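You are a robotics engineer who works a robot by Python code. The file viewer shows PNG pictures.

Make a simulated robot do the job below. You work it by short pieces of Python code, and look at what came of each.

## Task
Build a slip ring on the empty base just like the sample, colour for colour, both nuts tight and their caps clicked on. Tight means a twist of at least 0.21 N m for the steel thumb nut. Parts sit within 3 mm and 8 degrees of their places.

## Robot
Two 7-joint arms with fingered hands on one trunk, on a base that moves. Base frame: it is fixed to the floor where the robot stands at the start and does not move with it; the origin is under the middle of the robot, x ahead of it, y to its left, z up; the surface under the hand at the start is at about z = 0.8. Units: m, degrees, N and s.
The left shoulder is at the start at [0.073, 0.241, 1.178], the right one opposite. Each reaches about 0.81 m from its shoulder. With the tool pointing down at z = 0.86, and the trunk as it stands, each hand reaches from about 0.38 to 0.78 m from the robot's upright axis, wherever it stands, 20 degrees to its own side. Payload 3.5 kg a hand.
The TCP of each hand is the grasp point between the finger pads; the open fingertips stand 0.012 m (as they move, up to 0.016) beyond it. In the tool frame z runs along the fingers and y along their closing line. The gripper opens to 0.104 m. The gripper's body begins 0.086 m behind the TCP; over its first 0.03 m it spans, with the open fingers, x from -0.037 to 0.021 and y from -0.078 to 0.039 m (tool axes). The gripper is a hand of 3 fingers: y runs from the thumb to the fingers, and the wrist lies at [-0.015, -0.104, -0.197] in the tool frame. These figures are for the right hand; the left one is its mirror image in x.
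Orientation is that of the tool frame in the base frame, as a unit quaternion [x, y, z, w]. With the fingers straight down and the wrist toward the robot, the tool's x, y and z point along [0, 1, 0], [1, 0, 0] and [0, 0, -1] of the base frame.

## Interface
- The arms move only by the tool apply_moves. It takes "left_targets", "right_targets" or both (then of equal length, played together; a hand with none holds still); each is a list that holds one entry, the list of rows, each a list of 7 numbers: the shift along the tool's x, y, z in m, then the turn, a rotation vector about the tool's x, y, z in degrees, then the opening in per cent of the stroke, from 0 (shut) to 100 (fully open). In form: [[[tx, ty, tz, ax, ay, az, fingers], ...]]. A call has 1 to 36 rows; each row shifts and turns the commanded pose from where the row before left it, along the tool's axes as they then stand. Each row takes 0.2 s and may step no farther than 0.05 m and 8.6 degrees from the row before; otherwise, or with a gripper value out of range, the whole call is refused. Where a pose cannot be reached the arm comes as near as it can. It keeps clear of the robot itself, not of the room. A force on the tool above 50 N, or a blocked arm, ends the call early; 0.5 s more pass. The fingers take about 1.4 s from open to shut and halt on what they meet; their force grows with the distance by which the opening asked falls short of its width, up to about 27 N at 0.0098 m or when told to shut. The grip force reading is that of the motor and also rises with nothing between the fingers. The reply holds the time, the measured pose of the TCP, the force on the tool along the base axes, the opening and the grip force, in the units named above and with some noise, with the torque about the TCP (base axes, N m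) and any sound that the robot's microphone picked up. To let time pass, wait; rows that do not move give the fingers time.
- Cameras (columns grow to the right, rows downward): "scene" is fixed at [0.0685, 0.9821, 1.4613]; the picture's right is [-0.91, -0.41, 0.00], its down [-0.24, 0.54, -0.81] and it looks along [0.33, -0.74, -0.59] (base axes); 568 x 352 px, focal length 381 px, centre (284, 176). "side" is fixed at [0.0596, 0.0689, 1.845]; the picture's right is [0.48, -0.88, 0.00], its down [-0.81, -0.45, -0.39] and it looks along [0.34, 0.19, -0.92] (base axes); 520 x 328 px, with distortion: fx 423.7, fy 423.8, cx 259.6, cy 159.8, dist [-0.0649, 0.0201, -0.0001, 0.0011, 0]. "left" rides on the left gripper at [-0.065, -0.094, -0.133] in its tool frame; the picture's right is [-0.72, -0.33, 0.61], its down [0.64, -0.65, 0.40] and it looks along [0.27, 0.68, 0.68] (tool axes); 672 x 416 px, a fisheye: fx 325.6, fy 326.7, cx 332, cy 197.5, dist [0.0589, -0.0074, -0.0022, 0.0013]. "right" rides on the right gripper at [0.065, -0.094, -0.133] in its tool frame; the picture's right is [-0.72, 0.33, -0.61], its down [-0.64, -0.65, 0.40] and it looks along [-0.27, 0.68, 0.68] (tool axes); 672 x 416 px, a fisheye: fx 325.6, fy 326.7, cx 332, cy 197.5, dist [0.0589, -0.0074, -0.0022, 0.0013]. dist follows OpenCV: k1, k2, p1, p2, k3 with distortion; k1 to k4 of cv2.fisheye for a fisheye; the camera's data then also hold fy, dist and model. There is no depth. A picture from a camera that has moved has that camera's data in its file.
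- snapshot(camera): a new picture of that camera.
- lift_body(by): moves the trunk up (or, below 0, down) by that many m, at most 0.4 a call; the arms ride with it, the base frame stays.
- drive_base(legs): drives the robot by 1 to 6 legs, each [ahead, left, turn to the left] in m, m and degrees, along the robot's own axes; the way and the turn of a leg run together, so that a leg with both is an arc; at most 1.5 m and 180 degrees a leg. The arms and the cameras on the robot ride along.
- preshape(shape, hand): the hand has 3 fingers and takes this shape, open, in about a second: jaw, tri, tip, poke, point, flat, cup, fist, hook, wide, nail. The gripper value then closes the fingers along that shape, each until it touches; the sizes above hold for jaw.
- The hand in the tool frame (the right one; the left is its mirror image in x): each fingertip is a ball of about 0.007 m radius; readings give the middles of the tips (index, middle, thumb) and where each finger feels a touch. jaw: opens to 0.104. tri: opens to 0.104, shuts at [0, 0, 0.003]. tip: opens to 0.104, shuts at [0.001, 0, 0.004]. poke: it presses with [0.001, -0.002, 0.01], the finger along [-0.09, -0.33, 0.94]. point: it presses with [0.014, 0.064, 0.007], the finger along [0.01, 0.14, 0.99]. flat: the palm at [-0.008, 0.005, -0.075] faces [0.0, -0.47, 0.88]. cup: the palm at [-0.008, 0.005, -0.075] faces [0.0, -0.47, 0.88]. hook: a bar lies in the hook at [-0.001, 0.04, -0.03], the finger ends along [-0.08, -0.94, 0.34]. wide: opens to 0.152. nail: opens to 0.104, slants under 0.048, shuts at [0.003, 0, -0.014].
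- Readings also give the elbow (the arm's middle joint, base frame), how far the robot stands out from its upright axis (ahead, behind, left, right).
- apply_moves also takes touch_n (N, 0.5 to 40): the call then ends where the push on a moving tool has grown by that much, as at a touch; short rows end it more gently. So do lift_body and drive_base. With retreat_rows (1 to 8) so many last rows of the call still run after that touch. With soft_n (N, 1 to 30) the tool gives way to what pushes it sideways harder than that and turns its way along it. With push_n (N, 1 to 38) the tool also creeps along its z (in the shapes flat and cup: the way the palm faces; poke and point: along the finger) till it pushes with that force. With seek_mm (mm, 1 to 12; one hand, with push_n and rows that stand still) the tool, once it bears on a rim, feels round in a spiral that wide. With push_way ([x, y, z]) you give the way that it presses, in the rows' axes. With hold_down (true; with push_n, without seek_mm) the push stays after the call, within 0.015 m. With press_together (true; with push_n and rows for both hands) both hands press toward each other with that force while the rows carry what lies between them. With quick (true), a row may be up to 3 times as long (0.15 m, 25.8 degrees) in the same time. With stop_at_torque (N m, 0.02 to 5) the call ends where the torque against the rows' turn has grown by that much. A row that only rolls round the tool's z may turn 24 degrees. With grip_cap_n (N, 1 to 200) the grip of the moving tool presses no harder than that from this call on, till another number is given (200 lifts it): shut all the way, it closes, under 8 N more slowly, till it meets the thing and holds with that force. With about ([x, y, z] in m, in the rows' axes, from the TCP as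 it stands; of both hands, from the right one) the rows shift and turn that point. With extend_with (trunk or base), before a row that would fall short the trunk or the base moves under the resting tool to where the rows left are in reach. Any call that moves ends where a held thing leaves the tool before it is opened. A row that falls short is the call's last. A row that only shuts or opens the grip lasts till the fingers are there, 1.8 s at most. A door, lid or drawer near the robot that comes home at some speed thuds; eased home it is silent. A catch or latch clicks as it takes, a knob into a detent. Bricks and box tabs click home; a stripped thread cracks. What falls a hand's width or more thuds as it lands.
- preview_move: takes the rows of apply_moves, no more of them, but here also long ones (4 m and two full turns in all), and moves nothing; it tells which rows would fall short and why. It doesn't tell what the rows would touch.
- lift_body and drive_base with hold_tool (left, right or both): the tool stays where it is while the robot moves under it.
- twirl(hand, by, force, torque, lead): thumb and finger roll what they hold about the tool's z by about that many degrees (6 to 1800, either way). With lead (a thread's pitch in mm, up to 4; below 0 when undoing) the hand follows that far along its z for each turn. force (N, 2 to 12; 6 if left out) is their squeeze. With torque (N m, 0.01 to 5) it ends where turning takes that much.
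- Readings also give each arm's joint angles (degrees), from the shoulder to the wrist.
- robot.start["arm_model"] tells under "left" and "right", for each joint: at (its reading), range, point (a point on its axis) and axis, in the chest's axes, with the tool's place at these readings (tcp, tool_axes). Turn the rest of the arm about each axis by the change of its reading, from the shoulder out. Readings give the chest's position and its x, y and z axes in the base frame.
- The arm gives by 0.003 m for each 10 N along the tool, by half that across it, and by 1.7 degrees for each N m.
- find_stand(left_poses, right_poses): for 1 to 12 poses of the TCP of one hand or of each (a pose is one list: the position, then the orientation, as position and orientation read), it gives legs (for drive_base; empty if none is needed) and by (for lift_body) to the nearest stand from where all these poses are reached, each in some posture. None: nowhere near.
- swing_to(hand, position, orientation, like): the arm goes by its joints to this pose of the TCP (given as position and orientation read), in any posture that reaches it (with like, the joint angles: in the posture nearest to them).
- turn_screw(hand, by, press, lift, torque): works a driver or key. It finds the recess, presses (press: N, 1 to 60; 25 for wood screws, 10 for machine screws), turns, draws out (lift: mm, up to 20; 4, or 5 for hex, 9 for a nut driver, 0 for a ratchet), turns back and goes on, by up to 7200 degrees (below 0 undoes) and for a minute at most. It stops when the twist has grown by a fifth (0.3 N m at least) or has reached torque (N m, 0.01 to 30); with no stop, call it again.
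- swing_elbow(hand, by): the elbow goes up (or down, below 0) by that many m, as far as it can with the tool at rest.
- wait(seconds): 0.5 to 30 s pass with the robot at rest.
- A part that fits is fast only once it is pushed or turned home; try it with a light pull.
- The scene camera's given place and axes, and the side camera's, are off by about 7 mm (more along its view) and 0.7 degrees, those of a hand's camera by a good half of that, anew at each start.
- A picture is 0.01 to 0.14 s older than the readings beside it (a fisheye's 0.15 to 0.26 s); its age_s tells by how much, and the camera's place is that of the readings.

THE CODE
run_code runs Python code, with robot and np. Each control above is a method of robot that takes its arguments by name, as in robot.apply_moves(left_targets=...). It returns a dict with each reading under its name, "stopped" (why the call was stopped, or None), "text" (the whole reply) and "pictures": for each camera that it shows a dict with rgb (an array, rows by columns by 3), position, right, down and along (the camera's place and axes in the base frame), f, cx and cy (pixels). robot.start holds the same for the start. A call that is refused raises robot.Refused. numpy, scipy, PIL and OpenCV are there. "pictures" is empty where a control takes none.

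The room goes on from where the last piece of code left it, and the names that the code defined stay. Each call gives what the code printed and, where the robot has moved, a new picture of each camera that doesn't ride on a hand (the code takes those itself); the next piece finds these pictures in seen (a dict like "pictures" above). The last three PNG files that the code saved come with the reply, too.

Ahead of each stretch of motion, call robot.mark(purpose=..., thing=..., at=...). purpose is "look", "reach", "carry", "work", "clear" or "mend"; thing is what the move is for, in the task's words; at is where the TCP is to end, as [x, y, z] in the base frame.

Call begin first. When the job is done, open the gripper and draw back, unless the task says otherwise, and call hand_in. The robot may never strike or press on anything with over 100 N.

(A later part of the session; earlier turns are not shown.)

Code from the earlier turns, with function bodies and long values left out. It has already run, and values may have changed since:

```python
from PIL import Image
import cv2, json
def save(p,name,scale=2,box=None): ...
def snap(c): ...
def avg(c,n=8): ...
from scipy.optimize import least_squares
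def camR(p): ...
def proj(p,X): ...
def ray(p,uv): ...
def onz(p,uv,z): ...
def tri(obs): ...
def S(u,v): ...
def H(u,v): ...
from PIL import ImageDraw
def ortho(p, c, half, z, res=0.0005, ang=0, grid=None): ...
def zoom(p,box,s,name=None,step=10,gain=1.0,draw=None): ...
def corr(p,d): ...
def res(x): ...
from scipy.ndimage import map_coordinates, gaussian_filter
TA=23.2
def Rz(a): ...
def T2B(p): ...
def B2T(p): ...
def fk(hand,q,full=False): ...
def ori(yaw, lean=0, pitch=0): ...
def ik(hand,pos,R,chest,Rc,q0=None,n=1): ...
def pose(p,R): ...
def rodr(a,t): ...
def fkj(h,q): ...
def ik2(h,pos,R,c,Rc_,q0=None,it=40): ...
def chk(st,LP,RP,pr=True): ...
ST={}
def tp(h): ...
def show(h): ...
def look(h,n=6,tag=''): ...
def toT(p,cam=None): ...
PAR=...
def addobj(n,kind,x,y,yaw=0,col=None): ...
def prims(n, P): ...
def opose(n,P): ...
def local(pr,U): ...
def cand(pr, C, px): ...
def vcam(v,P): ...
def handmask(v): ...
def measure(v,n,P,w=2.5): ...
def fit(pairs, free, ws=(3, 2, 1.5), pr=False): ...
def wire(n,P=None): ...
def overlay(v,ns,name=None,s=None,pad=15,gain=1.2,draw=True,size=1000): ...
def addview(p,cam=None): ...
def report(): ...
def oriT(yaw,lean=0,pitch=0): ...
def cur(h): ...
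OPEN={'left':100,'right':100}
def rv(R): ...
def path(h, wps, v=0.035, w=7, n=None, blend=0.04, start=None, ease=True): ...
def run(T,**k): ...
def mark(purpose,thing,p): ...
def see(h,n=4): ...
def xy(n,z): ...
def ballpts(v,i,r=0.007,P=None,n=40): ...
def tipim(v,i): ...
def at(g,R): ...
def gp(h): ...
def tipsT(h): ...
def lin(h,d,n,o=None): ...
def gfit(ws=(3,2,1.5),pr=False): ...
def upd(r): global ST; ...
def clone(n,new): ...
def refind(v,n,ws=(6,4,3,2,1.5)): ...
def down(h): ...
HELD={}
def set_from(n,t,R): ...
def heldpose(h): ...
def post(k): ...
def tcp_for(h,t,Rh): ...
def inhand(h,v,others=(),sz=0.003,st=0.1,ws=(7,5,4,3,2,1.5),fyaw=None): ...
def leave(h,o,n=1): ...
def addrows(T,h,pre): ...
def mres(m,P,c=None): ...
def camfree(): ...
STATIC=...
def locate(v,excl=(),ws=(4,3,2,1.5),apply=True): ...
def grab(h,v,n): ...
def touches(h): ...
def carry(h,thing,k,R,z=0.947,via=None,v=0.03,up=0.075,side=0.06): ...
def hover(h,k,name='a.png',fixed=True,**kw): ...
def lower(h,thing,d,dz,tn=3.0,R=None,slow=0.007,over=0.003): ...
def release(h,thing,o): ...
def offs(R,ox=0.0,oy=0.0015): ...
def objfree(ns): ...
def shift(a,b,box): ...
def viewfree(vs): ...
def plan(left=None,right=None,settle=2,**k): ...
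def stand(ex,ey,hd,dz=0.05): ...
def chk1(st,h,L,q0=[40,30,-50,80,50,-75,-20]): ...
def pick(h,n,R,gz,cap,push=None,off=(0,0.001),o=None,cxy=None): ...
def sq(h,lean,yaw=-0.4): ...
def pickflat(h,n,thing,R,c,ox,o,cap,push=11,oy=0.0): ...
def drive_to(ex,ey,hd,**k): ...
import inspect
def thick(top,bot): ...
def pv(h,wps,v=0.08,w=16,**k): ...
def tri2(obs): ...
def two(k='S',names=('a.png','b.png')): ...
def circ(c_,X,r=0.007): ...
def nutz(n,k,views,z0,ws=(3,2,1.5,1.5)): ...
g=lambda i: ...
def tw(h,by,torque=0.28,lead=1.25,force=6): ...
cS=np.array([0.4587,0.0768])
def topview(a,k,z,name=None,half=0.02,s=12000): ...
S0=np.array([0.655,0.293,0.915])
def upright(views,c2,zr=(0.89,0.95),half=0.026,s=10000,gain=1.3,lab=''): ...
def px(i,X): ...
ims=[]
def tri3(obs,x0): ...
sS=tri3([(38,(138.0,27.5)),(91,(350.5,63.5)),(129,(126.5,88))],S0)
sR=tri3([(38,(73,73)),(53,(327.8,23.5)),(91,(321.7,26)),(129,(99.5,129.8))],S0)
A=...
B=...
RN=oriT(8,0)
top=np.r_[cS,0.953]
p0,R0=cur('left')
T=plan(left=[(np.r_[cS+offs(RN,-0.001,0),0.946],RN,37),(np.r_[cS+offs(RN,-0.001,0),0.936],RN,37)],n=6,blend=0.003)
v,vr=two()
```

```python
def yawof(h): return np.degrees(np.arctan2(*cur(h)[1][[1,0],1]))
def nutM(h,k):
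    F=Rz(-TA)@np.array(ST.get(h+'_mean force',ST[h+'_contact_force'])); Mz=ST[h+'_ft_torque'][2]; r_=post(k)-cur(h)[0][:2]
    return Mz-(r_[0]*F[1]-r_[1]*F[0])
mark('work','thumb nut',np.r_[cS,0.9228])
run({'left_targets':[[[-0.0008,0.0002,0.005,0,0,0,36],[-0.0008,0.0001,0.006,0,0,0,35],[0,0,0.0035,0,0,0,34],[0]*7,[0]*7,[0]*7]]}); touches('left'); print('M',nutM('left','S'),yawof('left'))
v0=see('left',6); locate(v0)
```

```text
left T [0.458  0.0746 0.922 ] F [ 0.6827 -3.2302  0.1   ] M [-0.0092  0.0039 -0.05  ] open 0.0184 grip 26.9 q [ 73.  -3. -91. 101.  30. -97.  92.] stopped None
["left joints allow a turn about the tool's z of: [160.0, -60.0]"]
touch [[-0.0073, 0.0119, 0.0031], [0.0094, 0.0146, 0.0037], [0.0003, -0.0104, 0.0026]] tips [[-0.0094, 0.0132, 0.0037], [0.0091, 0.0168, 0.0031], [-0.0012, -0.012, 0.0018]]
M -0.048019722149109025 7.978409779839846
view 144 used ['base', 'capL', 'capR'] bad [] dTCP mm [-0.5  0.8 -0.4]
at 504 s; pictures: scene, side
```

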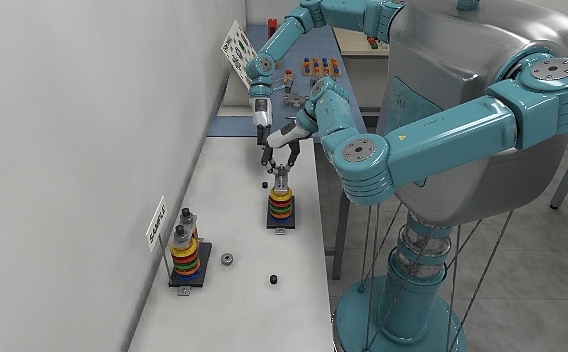

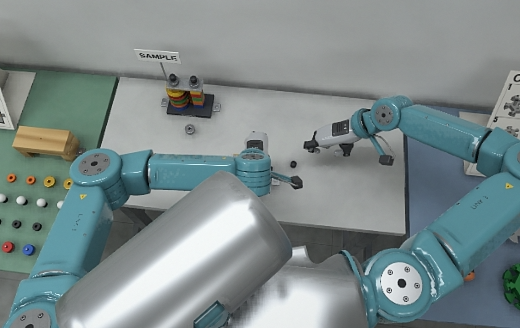

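```python
y0=yawof('left')
run({'left_targets':[[[0,0,0,0,0,3,0]]*20]},stop_at_torque=0.33,about=[0.0015,0.0005,0]); touches('left'); print('turned',y0-yawof('left'),'M',nutM('left','S'))
v1=see('left',6); locate(v1)
Image.fromarray(np.hstack([np.array(zoom(a,(295,220,385,310),6,gain=1.5)) for a in (v0,v1)])).save('a.png')
```

```text
left T [0.4499 0.0717 0.9204] F [-12.3167  -6.9064   0.    ] M [0.0893 0.0053 0.    ] open 0.0052 grip 27.2 q [ 82.  11. -96. 102.  56. -52.  32.] stopped None
["left joints allow a turn about the tool's z of: [100.0, -120.0]"]
touch [[-0.0021, -0.0007, 0.0005], [0.0073, 0.0127, 0.0061], [0.0054, -0.0106, 0.0051]] tips [[-0.0057, -0.0003, 0.0005], [0.0062, 0.0145, 0.0038], [-0.0011, -0.0057, 0.0022]]
turned 60.544236226304704 M 0.013980277850891008
view 145 used ['base', 'capR'] bad [] dTCP mm [ 0.9 -0.6  0. ]
at 510 s; pictures: scene, side, a.png
```

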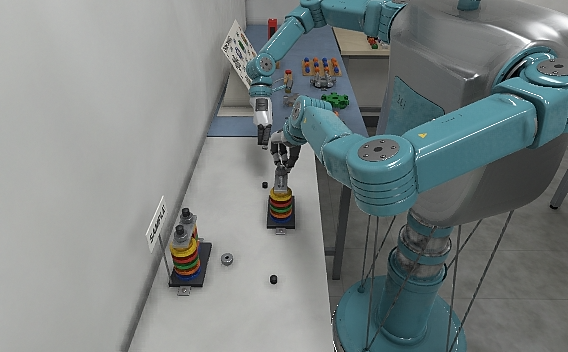

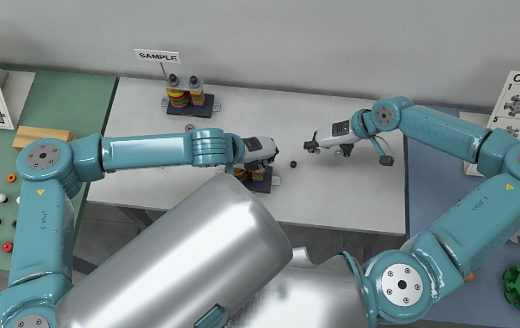

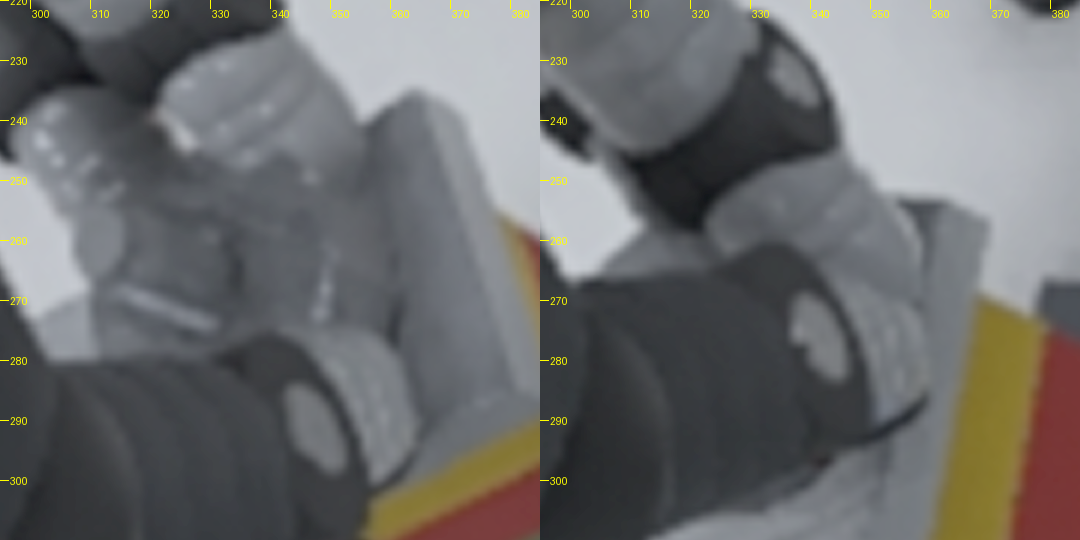

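```python
v,vr=two(); print(v['Rfix'].T@(np.r_[post('S'),0.919]-v['pfix']),tipsT('left'))
zoom(vr,(230,0,480,190),4,'c.png',gain=1.2); print(ST['text'])
```

```text
view 146 used ['capR'] bad ['base'] dTCP mm [0.5 0.3 0.2]
view 147 used ['base', 'capR'] bad [] dTCP mm [-1.1  0.  -0.6]
[0.0087 0.0001 0.0016] [[0.4466 0.0682 0.9202]
 [0.4651 0.0636 0.9169]
 [0.447  0.0752 0.9184]]
time_s: 509.7
left_position: [0.3853, 0.2432, 0.9204]
left_orientation: [0.863, 0.505, 0.0, 0.004]
left_contact_force: [-8.6, -11.2, 0.0]
left_ft_torque: [0.08, 0.04, 0.0]
left_opening: 0.0052
left_gripper_force: 27.2
left_shape: tri
left_fingertips: [[-0.0057, -0.0003, 0.0005], [0.0062, 0.0145, 0.0038], [-0.0011, -0.0057, 0.0022]]
left_touch: [[-0.0021, -0.0007, 0.0005], [0.0073, 0.0127, 0.0061], [0.0054, -0.0106, 0.0051]]
left_joint angles: [82.2, 11.4, -95.8, 102.5, 55.8, -51.5, 32.5]
left_elbow: [0.1204, 0.5183, 1.1526]
right_position: [0.5012, 0.1221, 0.8952]
right_orientation: [-0.199, 0.98, 0.003, 0.001]
right_contact_force: [-0.6, 0.9, -0.8]
right_ft_torque: [0.01, 0.01, 0.04]
right_opening: 0.0312
right_gripper_force: 0.0
right_shape: nail
right_fingertips: [[0.0019, 0.0236, -0.0126], [-0.0092, -0.0041, -0.0467], [0.0017, -0.0242, -0.0152]]
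right_joint angles: [96.9, 70.7, -117.4, 107.9, 116.2, -38.1, -58.3]
right_elbow: [0.4757, -0.2054, 1.2168]
left joints allow a turn about the tool's z of: [100.0, -120.0]
trunk travel left (down, up): [-0.323, 0.431]
robot x, y, heading: [0.013, 0.0873, 38.1]
stands out: [0.449, 0.24, 0.323, 0.587]
chest position: [0.0398, 0.1109, 1.2279]
chest axes: [[0.781, 0.6151, -0.1081], [-0.6187, 0.7856, 0.0002], [0.0851, 0.0667, 0.9941]]
at 510 s; pictures: b.png, a.png, c.png
```

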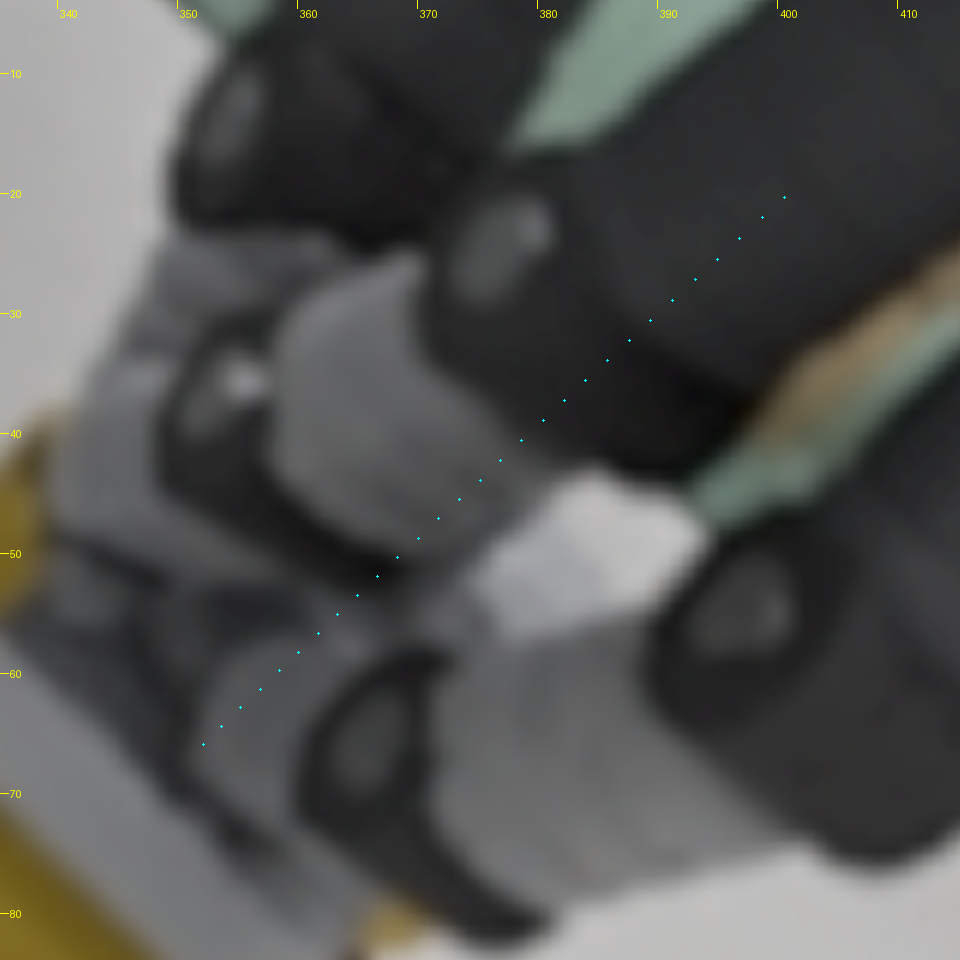

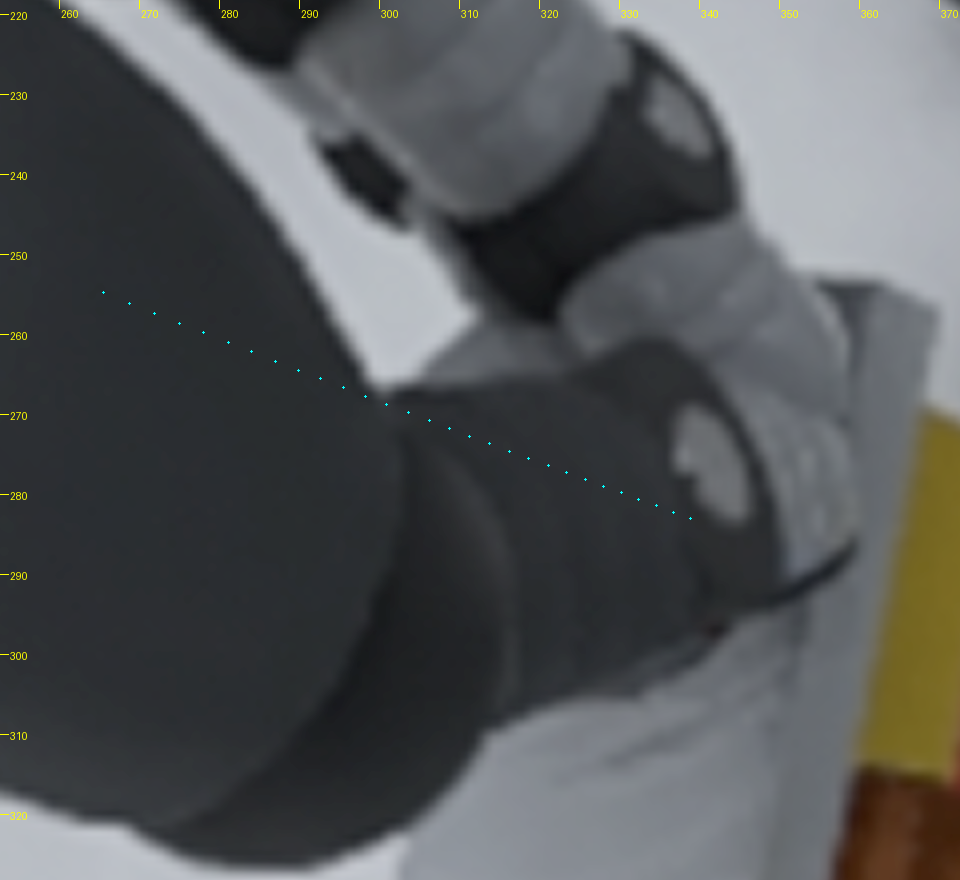

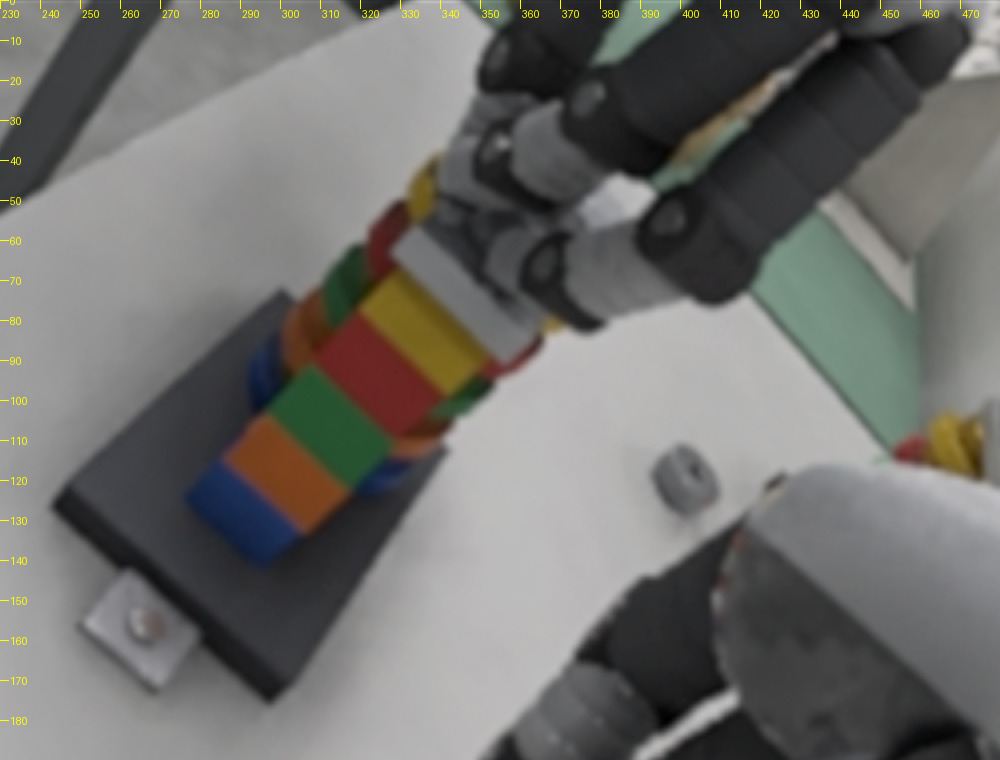

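```python
mark('mend','thumb nut',np.r_[cS,0.9228])
run({'left_targets':[[[0,0,0,0,0,0,38]]+[[0,0,0,0,0,-8,36]]*6+[[0,0,0,0,0,0,36]]*2]},about=[0.0015,0.0005,0]); touches('left')
v,vr=two(); print(v['Rfix'].T@(np.r_[post('S'),0.919]-v['pfix']),tipsT('left'),yawof('left')); nutz('n2','S',[v,vr],0.911)
Image.fromarray(np.hstack([topview(g(142),'S',0.924),topview(v,'S',0.924)])).save('c.png')
```

```text
left T [0.4577 0.0741 0.9218] F [0.1313 0.0525 0.1   ] M [-0.0236  0.021  -0.03  ] open 0.0381 grip 0.1 q [ 74.   1. -92. 104.  31. -89.  83.] stopped None
["left joints allow a turn about the tool's z of: [150.0, -70.0]"]
touch None tips [[-0.0093, 0.0248, 0.0041], [0.0087, 0.0259, 0.0041], [-0.0004, -0.0257, 0.0026]]
view 148 used ['base', 'capR'] bad [] dTCP mm [ 0.3 -0.4  0.7]
view 149 used ['base', 'capR'] bad [] dTCP mm [-0.5  0.8  0.3]
[0.003  0.0001 0.0035] [[0.4821 0.0626 0.9185]
 [0.4844 0.0805 0.9185]
 [0.4323 0.075  0.9198]] -3.9834951334981192
n2 [0.4585 0.0763 0.9109] [(24, 0.78), (46, 0.32)]
at 513 s; pictures: scene, side, b.png, a.png, c.png
```

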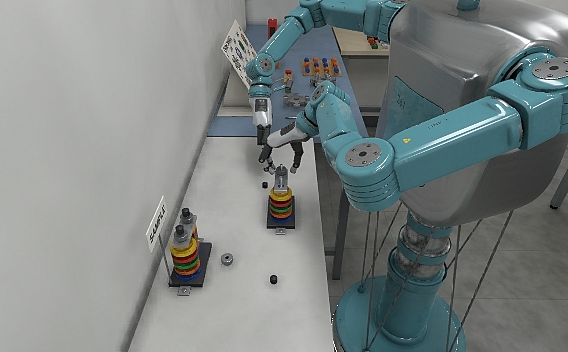

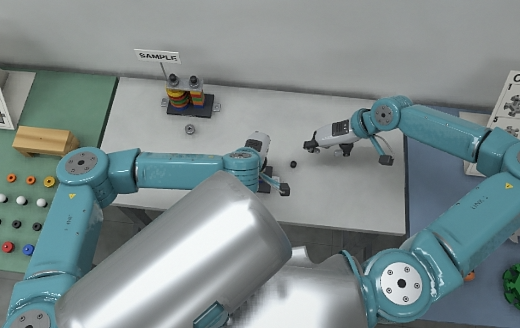

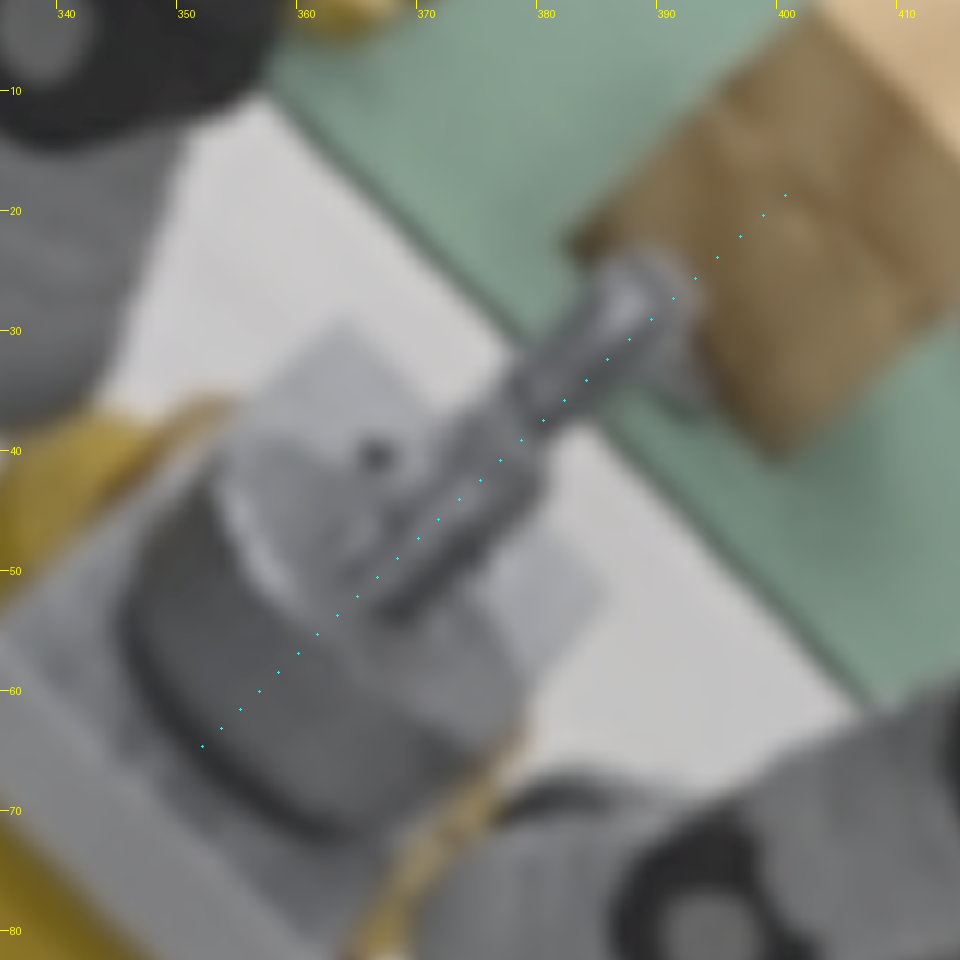

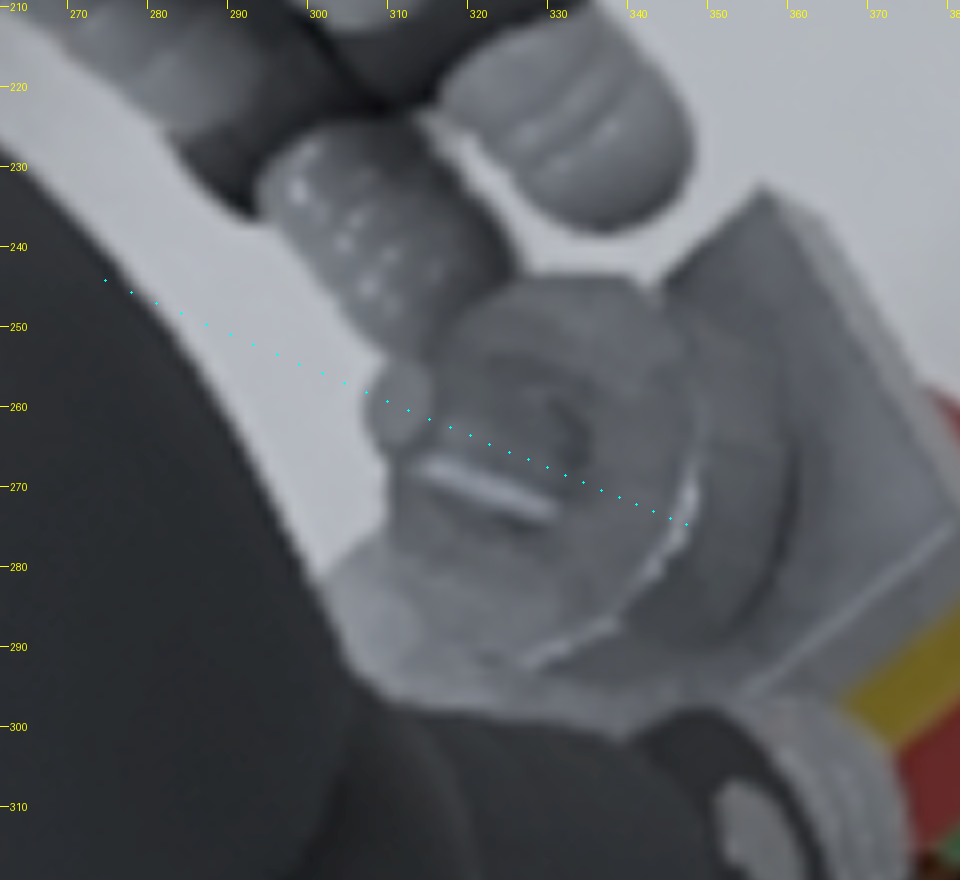

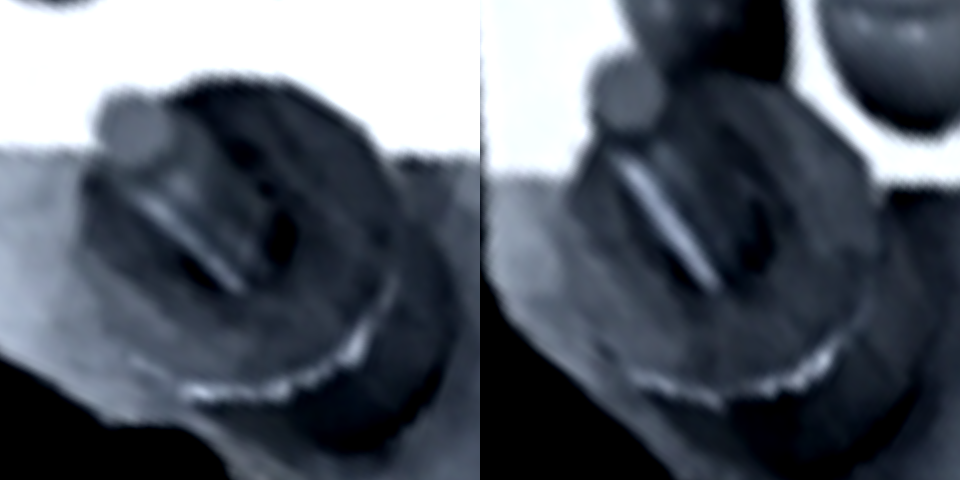

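```python
vr2=see('right',16); vr2['skip']={'base':(1,2,3,4)}; locate(vr2)
ids=[135,137,139,143,149,vr2['id']]
A=[upright([g(i)],post('S'),zr=(0.888,0.942),half=0.019,s=8000,lab=str(i)) for i in ids]
Image.fromarray(np.vstack([np.hstack(A[:3]),np.hstack(A[3:])])).save('a.png')
import matplotlib; matplotlib.use('Agg'); import matplotlib.pyplot as plt
plt.figure(figsize=(11,7))
for i,a in zip(ids,A):
    pr=a[:,90:130].mean((1,2)); zs=942-np.arange(len(pr))/8; plt.plot(zs,pr,label=str(i))
plt.legend(); plt.grid(); plt.xticks(np.arange(888,942,2)); plt.savefig('b.png')
```

```text
view 150 used ['base', 'capR'] bad [] dTCP mm [-0.5  0.8  0.3]
Traceback (most recent call last):
  File "code137", line 5, in <module>
    import matplotlib; matplotlib.use('Agg'); import matplotlib.pyplot as plt
    ^^^^^^^^^^^^^^^^^
ModuleNotFoundError: No module named 'matplotlib'
at 513 s; pictures: a.png
```

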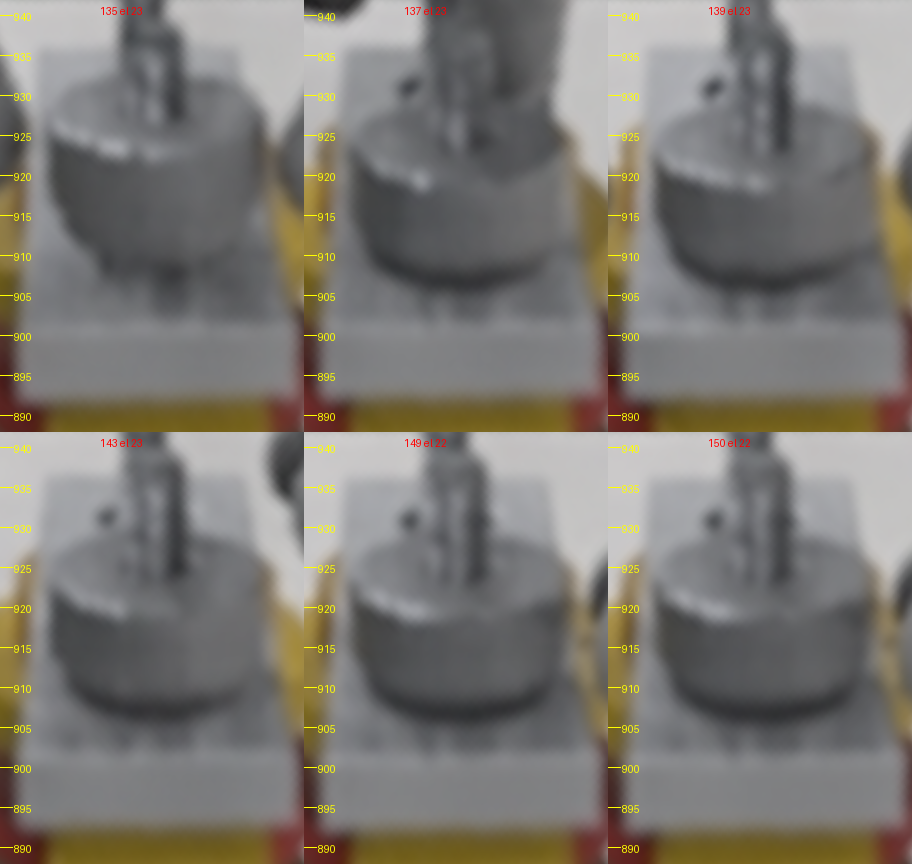

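```python
def edgez(a,cols,z0,z1,sgn,ch=None):
    im=a.astype(float); pr=(im[:,cols[0]:cols[1]].mean((1,2)) if ch is None else (im[:,cols[0]:cols[1],0]-im[:,cols[0]:cols[1],2]).mean(1)); zs=942-np.arange(len(pr))/8
    gr=sgn*np.gradient(gaussian_filter(pr,3)); m=(zs>z0)&(zs<z1); w=np.clip(gr[m],0,None)**2; return (zs[m]*w).sum()/w.sum()
for i,a in zip(ids,A):
    pb=edgez(a,(80,220),889.5,895,1,ch=1)
    dz=4 if i==135 else 0
    print(i,'plate bottom %.2f'%pb,'rim near %.2f'%(edgez(a,(70,125),915+dz,922+dz,-1)-pb),'rim far-left %.2f'%(edgez(a,(75,100),924+dz,930+dz,-1)-pb),'gap lo %.2f'%(edgez(a,(110,190),903,908,1)-pb),'gap hi %.2f'%(edgez(a,(110,190),906.5,911,-1)-pb))
```

```text
135 plate bottom 891.59 rim near 31.29 rim far-left 40.39 gap lo 13.89 gap hi 18.25
137 plate bottom 891.81 rim near 27.24 rim far-left 36.24 gap lo 13.47 gap hi 16.86
139 plate bottom 891.73 rim near 27.50 rim far-left 36.18 gap lo 13.49 gap hi 16.77
143 plate bottom 892.13 rim near 27.28 rim far-left 36.42 gap lo 13.25 gap hi 16.80
149 plate bottom 891.92 rim near 26.93 rim far-left 36.21 gap lo 13.38 gap hi 16.79
150 plate bottom 891.88 rim near 26.94 rim far-left 36.24 gap lo 13.40 gap hi 16.79
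at 513 s; pictures: none, as the robot has not moved
```

```python
mark('work','thumb nut',np.r_[cS,0.9225])
run({'left_targets':[[[0.0026,-0.0003,0,0,0,0,33],[0,0,0,0,0,0,33]]]}); p0,R0=cur('left'); print(R0.T@(np.r_[post('S'),0.919]-p0))
y0=yawof('left')
run({'left_targets':[[[0]*7]+[[0,0,0,0,0,8,0]]*4]},stop_at_torque=0.26); touches('left'); print('turned',y0-yawof('left'),'M',nutM('left','S'))
p0,R0=cur('left'); print(R0.T@(np.r_[post('S'),0.919]-p0))
```

```text
left T [0.4578 0.0775 0.9223] F [-0.2232 -0.0131 -1.    ] M [0.0355 0.0066 0.    ] open 0.0355 grip 0.1 q [ 74.   2. -92. 105.  31. -88.  83.] stopped None
["left joints allow a turn about the tool's z of: [150.0, -70.0]"]
[-0.0008  0.0006  0.0033]
left T [0.4562 0.0771 0.9215] F [-2.7049  1.0505 -0.2   ] M [-0.0118 -0.1037  0.14  ] open 0.0159 grip 27.1 q [ 79.  10. -94. 106.  43. -64.  53.] stopped None
["left joints allow a turn about the tool's z of: [120.0, -100.0]"]
touch [[-0.0071, 0.0133, 0.0032], [0.0082, 0.0147, 0.0061], [-0.0038, -0.0073, 0.0015]] tips [[-0.0077, 0.0146, 0.0036], [0.0112, 0.016, 0.0031], [-0.005, -0.0084, 0.0007]]
turned 31.971483497914218 M 0.1394998954359426
[0.0009 0.002  0.0025]
at 516 s; pictures: scene, side
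```

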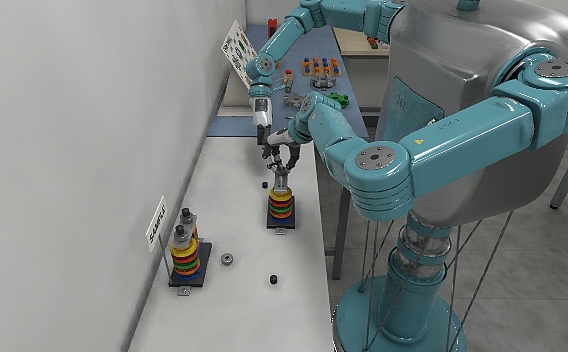

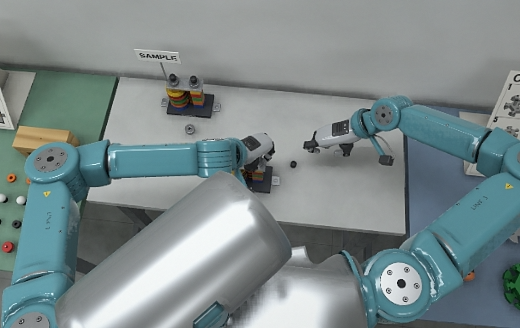

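```python
va=see('left',12); va['skip']={'base':(1,2,3,4)}; locate(va)
Image.fromarray(np.hstack([topview(g(148),'S',0.924),topview(va,'S',0.924)])).save('c.png')
zoom(va,(285,215,385,315),10,'a.png',gain=1.5)
r=robot.wait(seconds=1.0); upd(r); show('left'); touches('left')
```

```text
view 151 used ['base', 'capR'] bad [] dTCP mm [-0.8 -0.7 -0.7]
left T [0.4561 0.0769 0.9216] F [-2.5999  0.0263 -0.6   ] M [-0.021  -0.0998  0.21  ] open 0.0155 grip 26.9 q [ 79.  10. -94. 106.  43. -64.  53.] stopped None
touch [[-0.007, 0.0118, 0.0034], [0.008, 0.0141, 0.0069], [-0.0032, -0.0089, 0.0023]] tips [[-0.009, 0.0134, 0.003], [0.0112, 0.016, 0.0031], [-0.0029, -0.0103, 0.0023]]
at 517 s; pictures: scene, side, c.png, a.png
```

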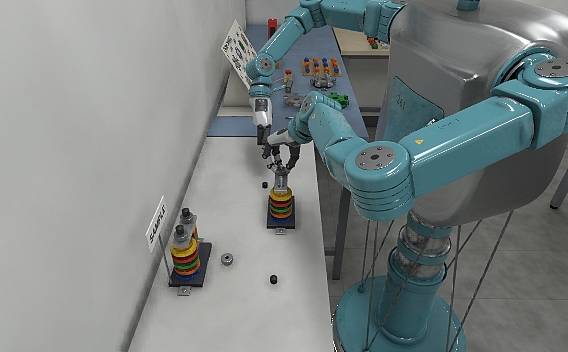

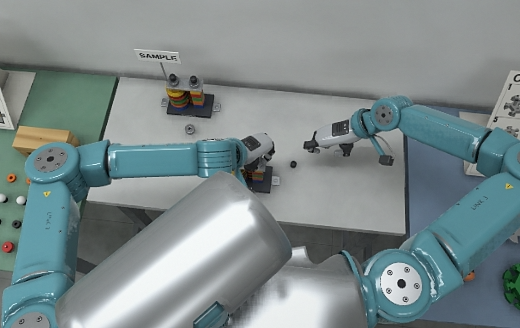

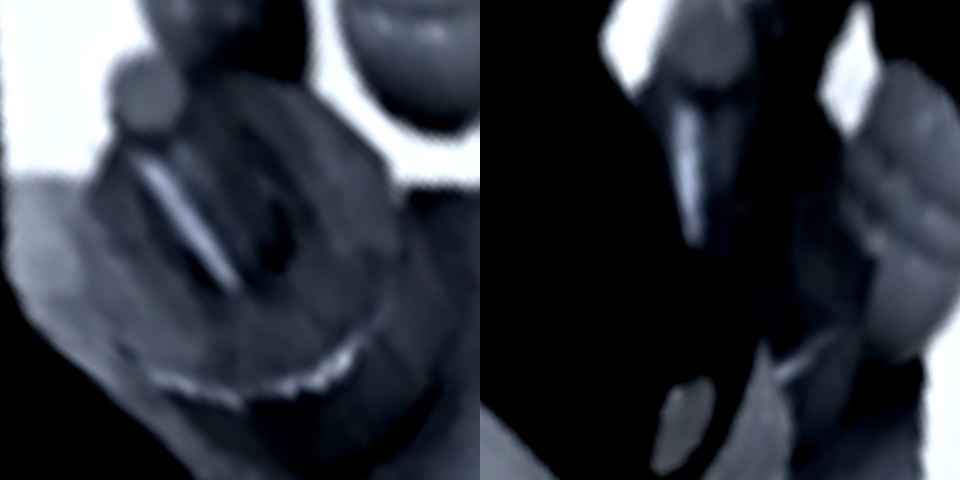

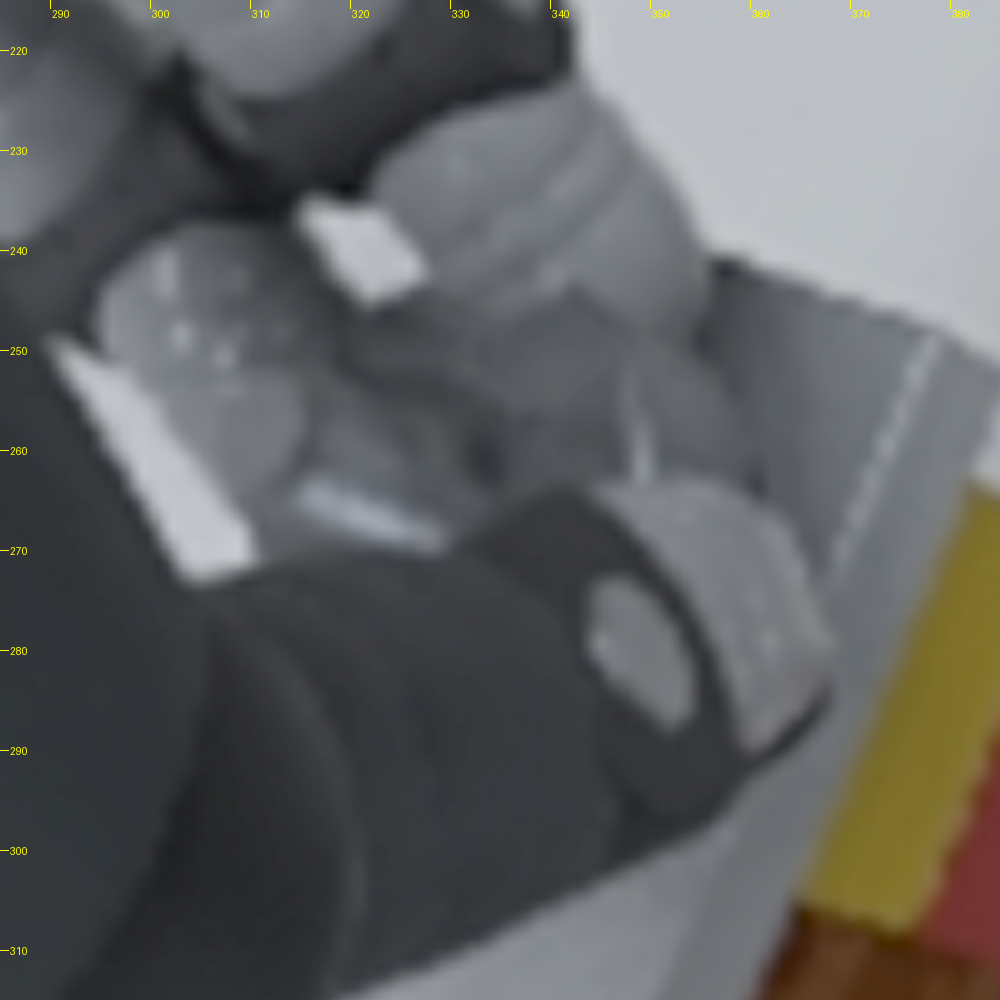

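```python
y0=yawof('left')
run({'left_targets':[[[0,0,0,0,0,5,0]]*3]},stop_at_torque=0.11); touches('left'); print('turned',y0-yawof('left'),'M',nutM('left','S'))
p0,R0=cur('left'); print(R0.T@(np.r_[post('S'),0.919]-p0))
```

```text
left T [0.4561 0.0775 0.9225] F [-2.1009 -1.6019  0.    ] M [ 0.0066 -0.0355  0.32  ] open 0.0149 grip 26.6 q [ 81.  11. -95. 105.  48. -57.  44.] stopped stopped in row 3 (left hand): the torque grew by the amount asked; the commanded pose is now the measured one
["left joints allow a turn about the tool's z of: [110.0, -110.0]", 'stopped in row 3 (left hand): the torque grew by the amount asked; the commanded pose is now the measured one']
touch [[-0.0068, 0.0104, 0.0034], [0.0089, 0.0162, 0.0028], [-0.0037, -0.0082, 0.0021]] tips [[-0.0098, 0.012, 0.0029], [0.01, 0.017, 0.0031], [-0.0035, -0.0094, 0.0012]]
turned 7.613890931987029 M 0.32176371013336286
[0.0009 0.0022 0.0035]
at 518 s; pictures: scene, side
```

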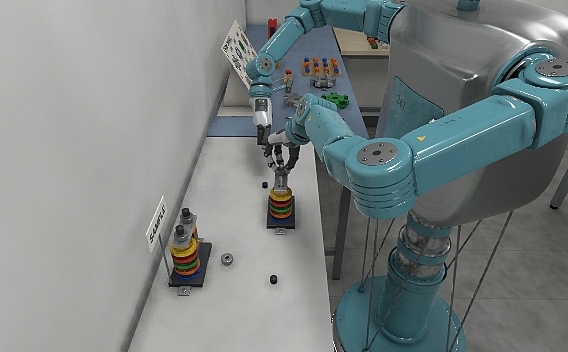

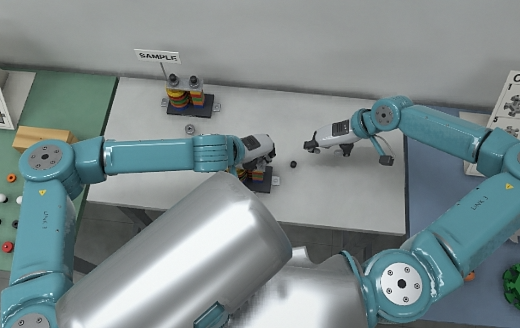

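```python
s_=robot.snapshot(camera='left'); print([k for k in s_.keys()][:12])
if 'left_ft_torque' in s_:
    print([ (lambda s:(s['time_s'],s['left_ft_torque'][2]))(robot.snapshot(camera='left')) for _ in range(8)])
else:
    r=robot.wait(seconds=0.5); upd(r); show('left')
```

```text
['stopped', 'text', 'taken', 'pictures']
left T [0.4559 0.0773 0.9225] F [-3.2433 -1.2211 -0.1   ] M [-0.0289 -0.042   0.31  ] open 0.0149 grip 26.6 q [ 81.  11. -95. 105.  48. -57.  44.] stopped None
at 519 s; pictures: scene, side
```

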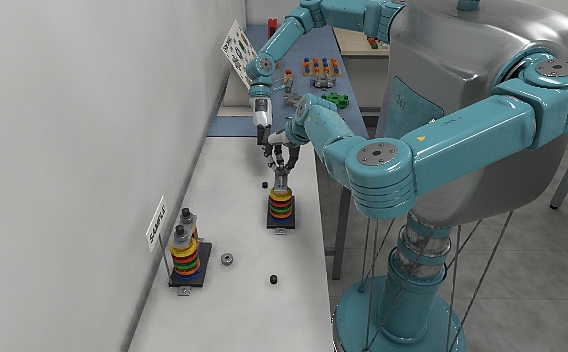

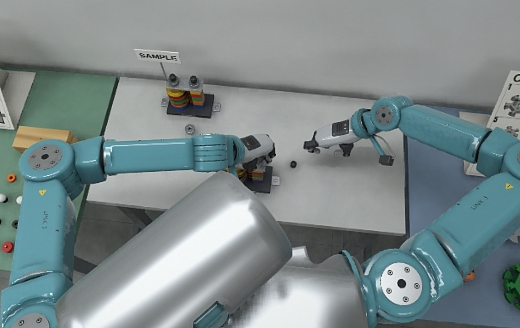

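```python
p0,R0=cur('left'); mark('clear','thumb nut',p0+[0,0,0.035])
run({'left_targets':[[[0,0,0,0,0,0,36]]+lin('left',[0.004,0.002,0.036],3,38)]},grip_cap_n=8)
RP1=oriT(-62,0); c=np.array([0.5808,0.2755]); tl=at([*c,0.838],RP1); mark('reach','second thumb nut',tl)
upd(robot.preshape(shape='tip',hand='left')); OPEN['left']=100
p0,R0=cur('left')
T=plan(left=[(np.array([0.505,0.14,0.965]),oriT(-52,0),60),(tl+[-0.012,-0.015,0.045],RP1,42),(tl,RP1,42)],v=0.03); t_=robot.preview_move(**T)['text']; print(len(T['left_targets'][0]),t_)
if 'fall short' not in t_:
    run(T); v=see('left'); STATIC[:]=['base','capL','capR']; locate(v,['n1']); c,_=refind(v,'n1'); overlay(v,['tmp'],'a.png',pad=60); print(tipsT('left'))
    vr=see('right',8); locate(vr); print('n2',nutz('n2','S',[vr],0.911))
```

```text
left T [0.4623 0.079  0.9597] F [-0.3414  0.4727  1.6   ] M [ 0.0171  0.0144 -0.05  ] open 0.0396 grip 0.0 q [ 85.  12. -92. 106.  54. -60.  42.] stopped None
["left joints allow a turn about the tool's z of: [110.0, -110.0]"]
14 every row is in reach
left fingertips at the last pose, as now bent (base frame): [[0.469, 0.446, 0.839], [0.427, 0.491, 0.884], [0.377, 0.519, 0.839]]
left T [0.5778 0.276  0.8415] F [-0.0394  0.6697  0.7   ] M [ 0.0184 -0.0079 -0.02  ] open 0.0434 grip 0.1 q [ 72.  18. -82.  56. 100. -50. -52.] stopped None
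["left joints allow a turn about the tool's z of: [20.0, -20.0]"]
view 152 used ['base', 'capL'] bad [] dTCP mm [-0.6 -0.9  0.1]
n1 seen at [0.5805 0.2751] shift mm [-0.3 -0.4] yaw 0.0 n 39 res 0.51
[[0.5912 0.2489 0.8375]
 [0.5825 0.2827 0.8882]
 [0.5634 0.3017 0.8388]]
view 153 used ['base', 'capR'] bad [] dTCP mm [-0.4  1.   0.4]
n2 [0.4588 0.0766 0.9109] [(45, 0.25)]
n2 0.9109464858244914
at 525 s; pictures: scene, side, a.png
```

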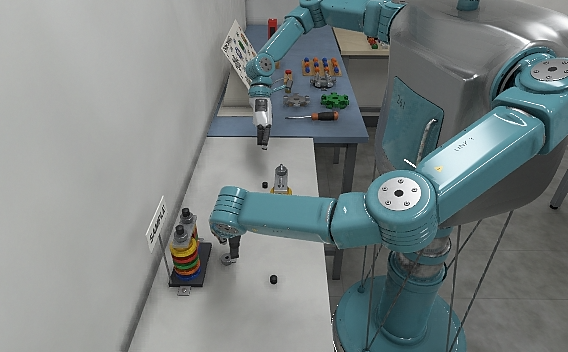

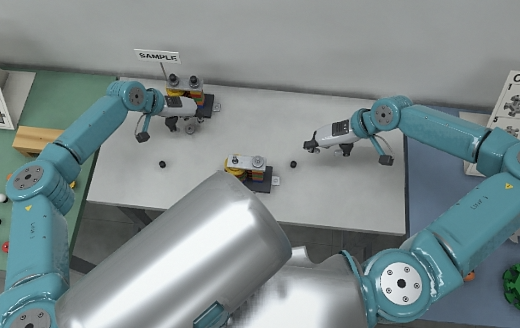

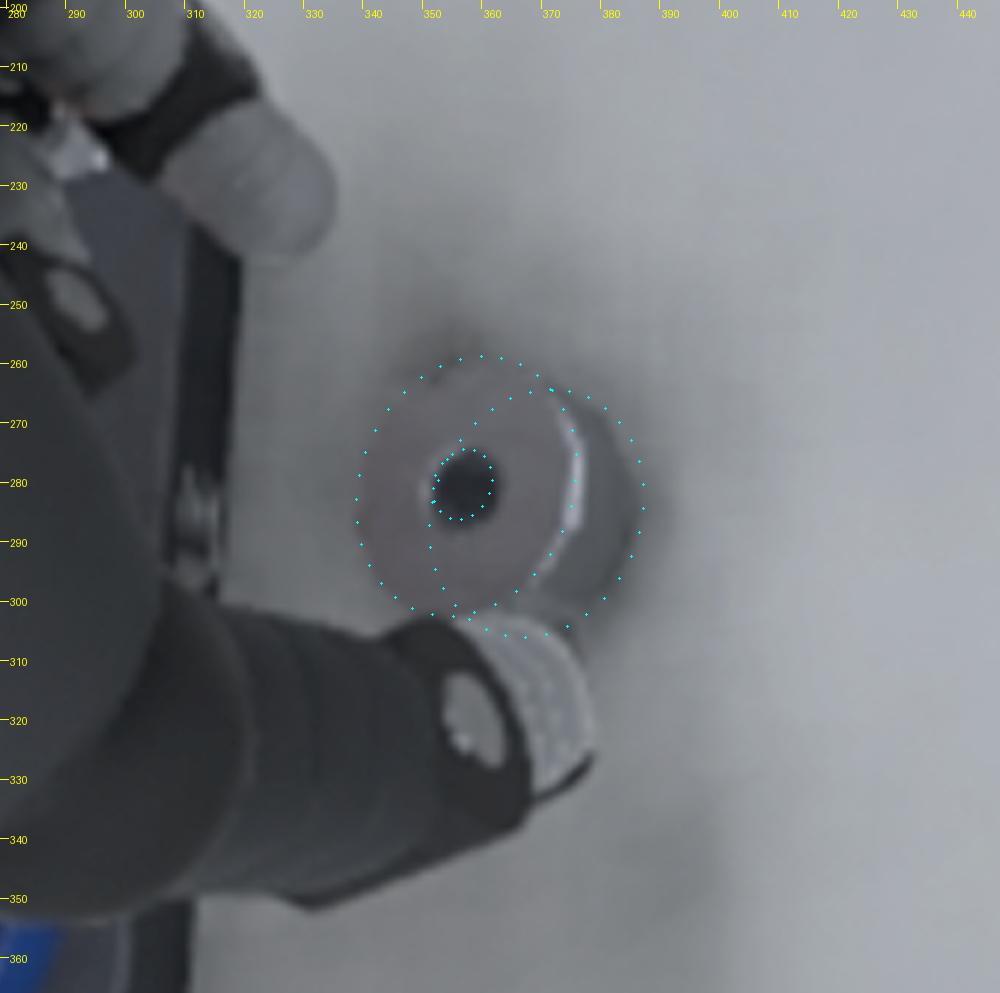

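```python
cm=vcam(v,PAR); ch_=np.ravel(onz(cm,np.array([357.3,281.0]),0.8145))[:2]; print(ch_)
c=(ch_+c)/2; PAR['n1.x'],PAR['n1.y']=c; ck=c-(v['pfix']-v['tcpT'])[:2]
tg=at(np.r_[ck+offs(RP1,0.0006,-0.0002),0.8098],RP1); print(pv('left',[(tg,RP1,42)],v=0.01))
mark('reach','second thumb nut',tg)
v=pick('left','n1',RP1,0.8098,8,off=offs(RP1,0.0006,-0.0002),cxy=ck)
print(HELD['left'],tipsT('left')); overlay(v,['hleft'],'a.png',pad=50)
```

```text
[0.5798 0.2757]
every row is in reach
shift [  3.9   1.7 -27.3]
left T [0.5836 0.2791 0.814 ] F [-0.2363  0.2101  0.    ] M [ 0.0276 -0.0118 -0.03  ] open 0.0222 grip 5.3 q [ 70.  14. -81.  47. 101. -50. -58.] stopped None
["left joints allow a turn about the tool's z of: [10.0, -20.0]"]
touch [[-0.0009, 0.0143, 0.0039], None, [0.0015, -0.0128, 0.0029]] tips [[0.0006, 0.0187, 0.004], [0.0095, -0.0036, -0.0518], [-0.0003, -0.0177, 0.0029]]
view 154 used ['capL'] bad [] dTCP mm [-1.  -1.7 -0.4]
G [0.5826 0.2774 0.8091]
n1 seen at [0.578  0.2777] shift mm [-2.1  2.3] yaw 0.0 n 32 res 0.51
in hand [-0.0039 -0.0024  0.013 ]
(array([-0.0039, -0.0024,  0.013 ]), array([[ 0.8818,  0.4717, -0.0009],
       [ 0.4717, -0.8818, -0.0052],
       [-0.0033,  0.0042, -1.    ]])) [[0.592  0.2612 0.8095]
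 [0.5895 0.2848 0.8654]
 [0.574  0.2928 0.8108]]
at 528 s; pictures: scene, side, a.png
```

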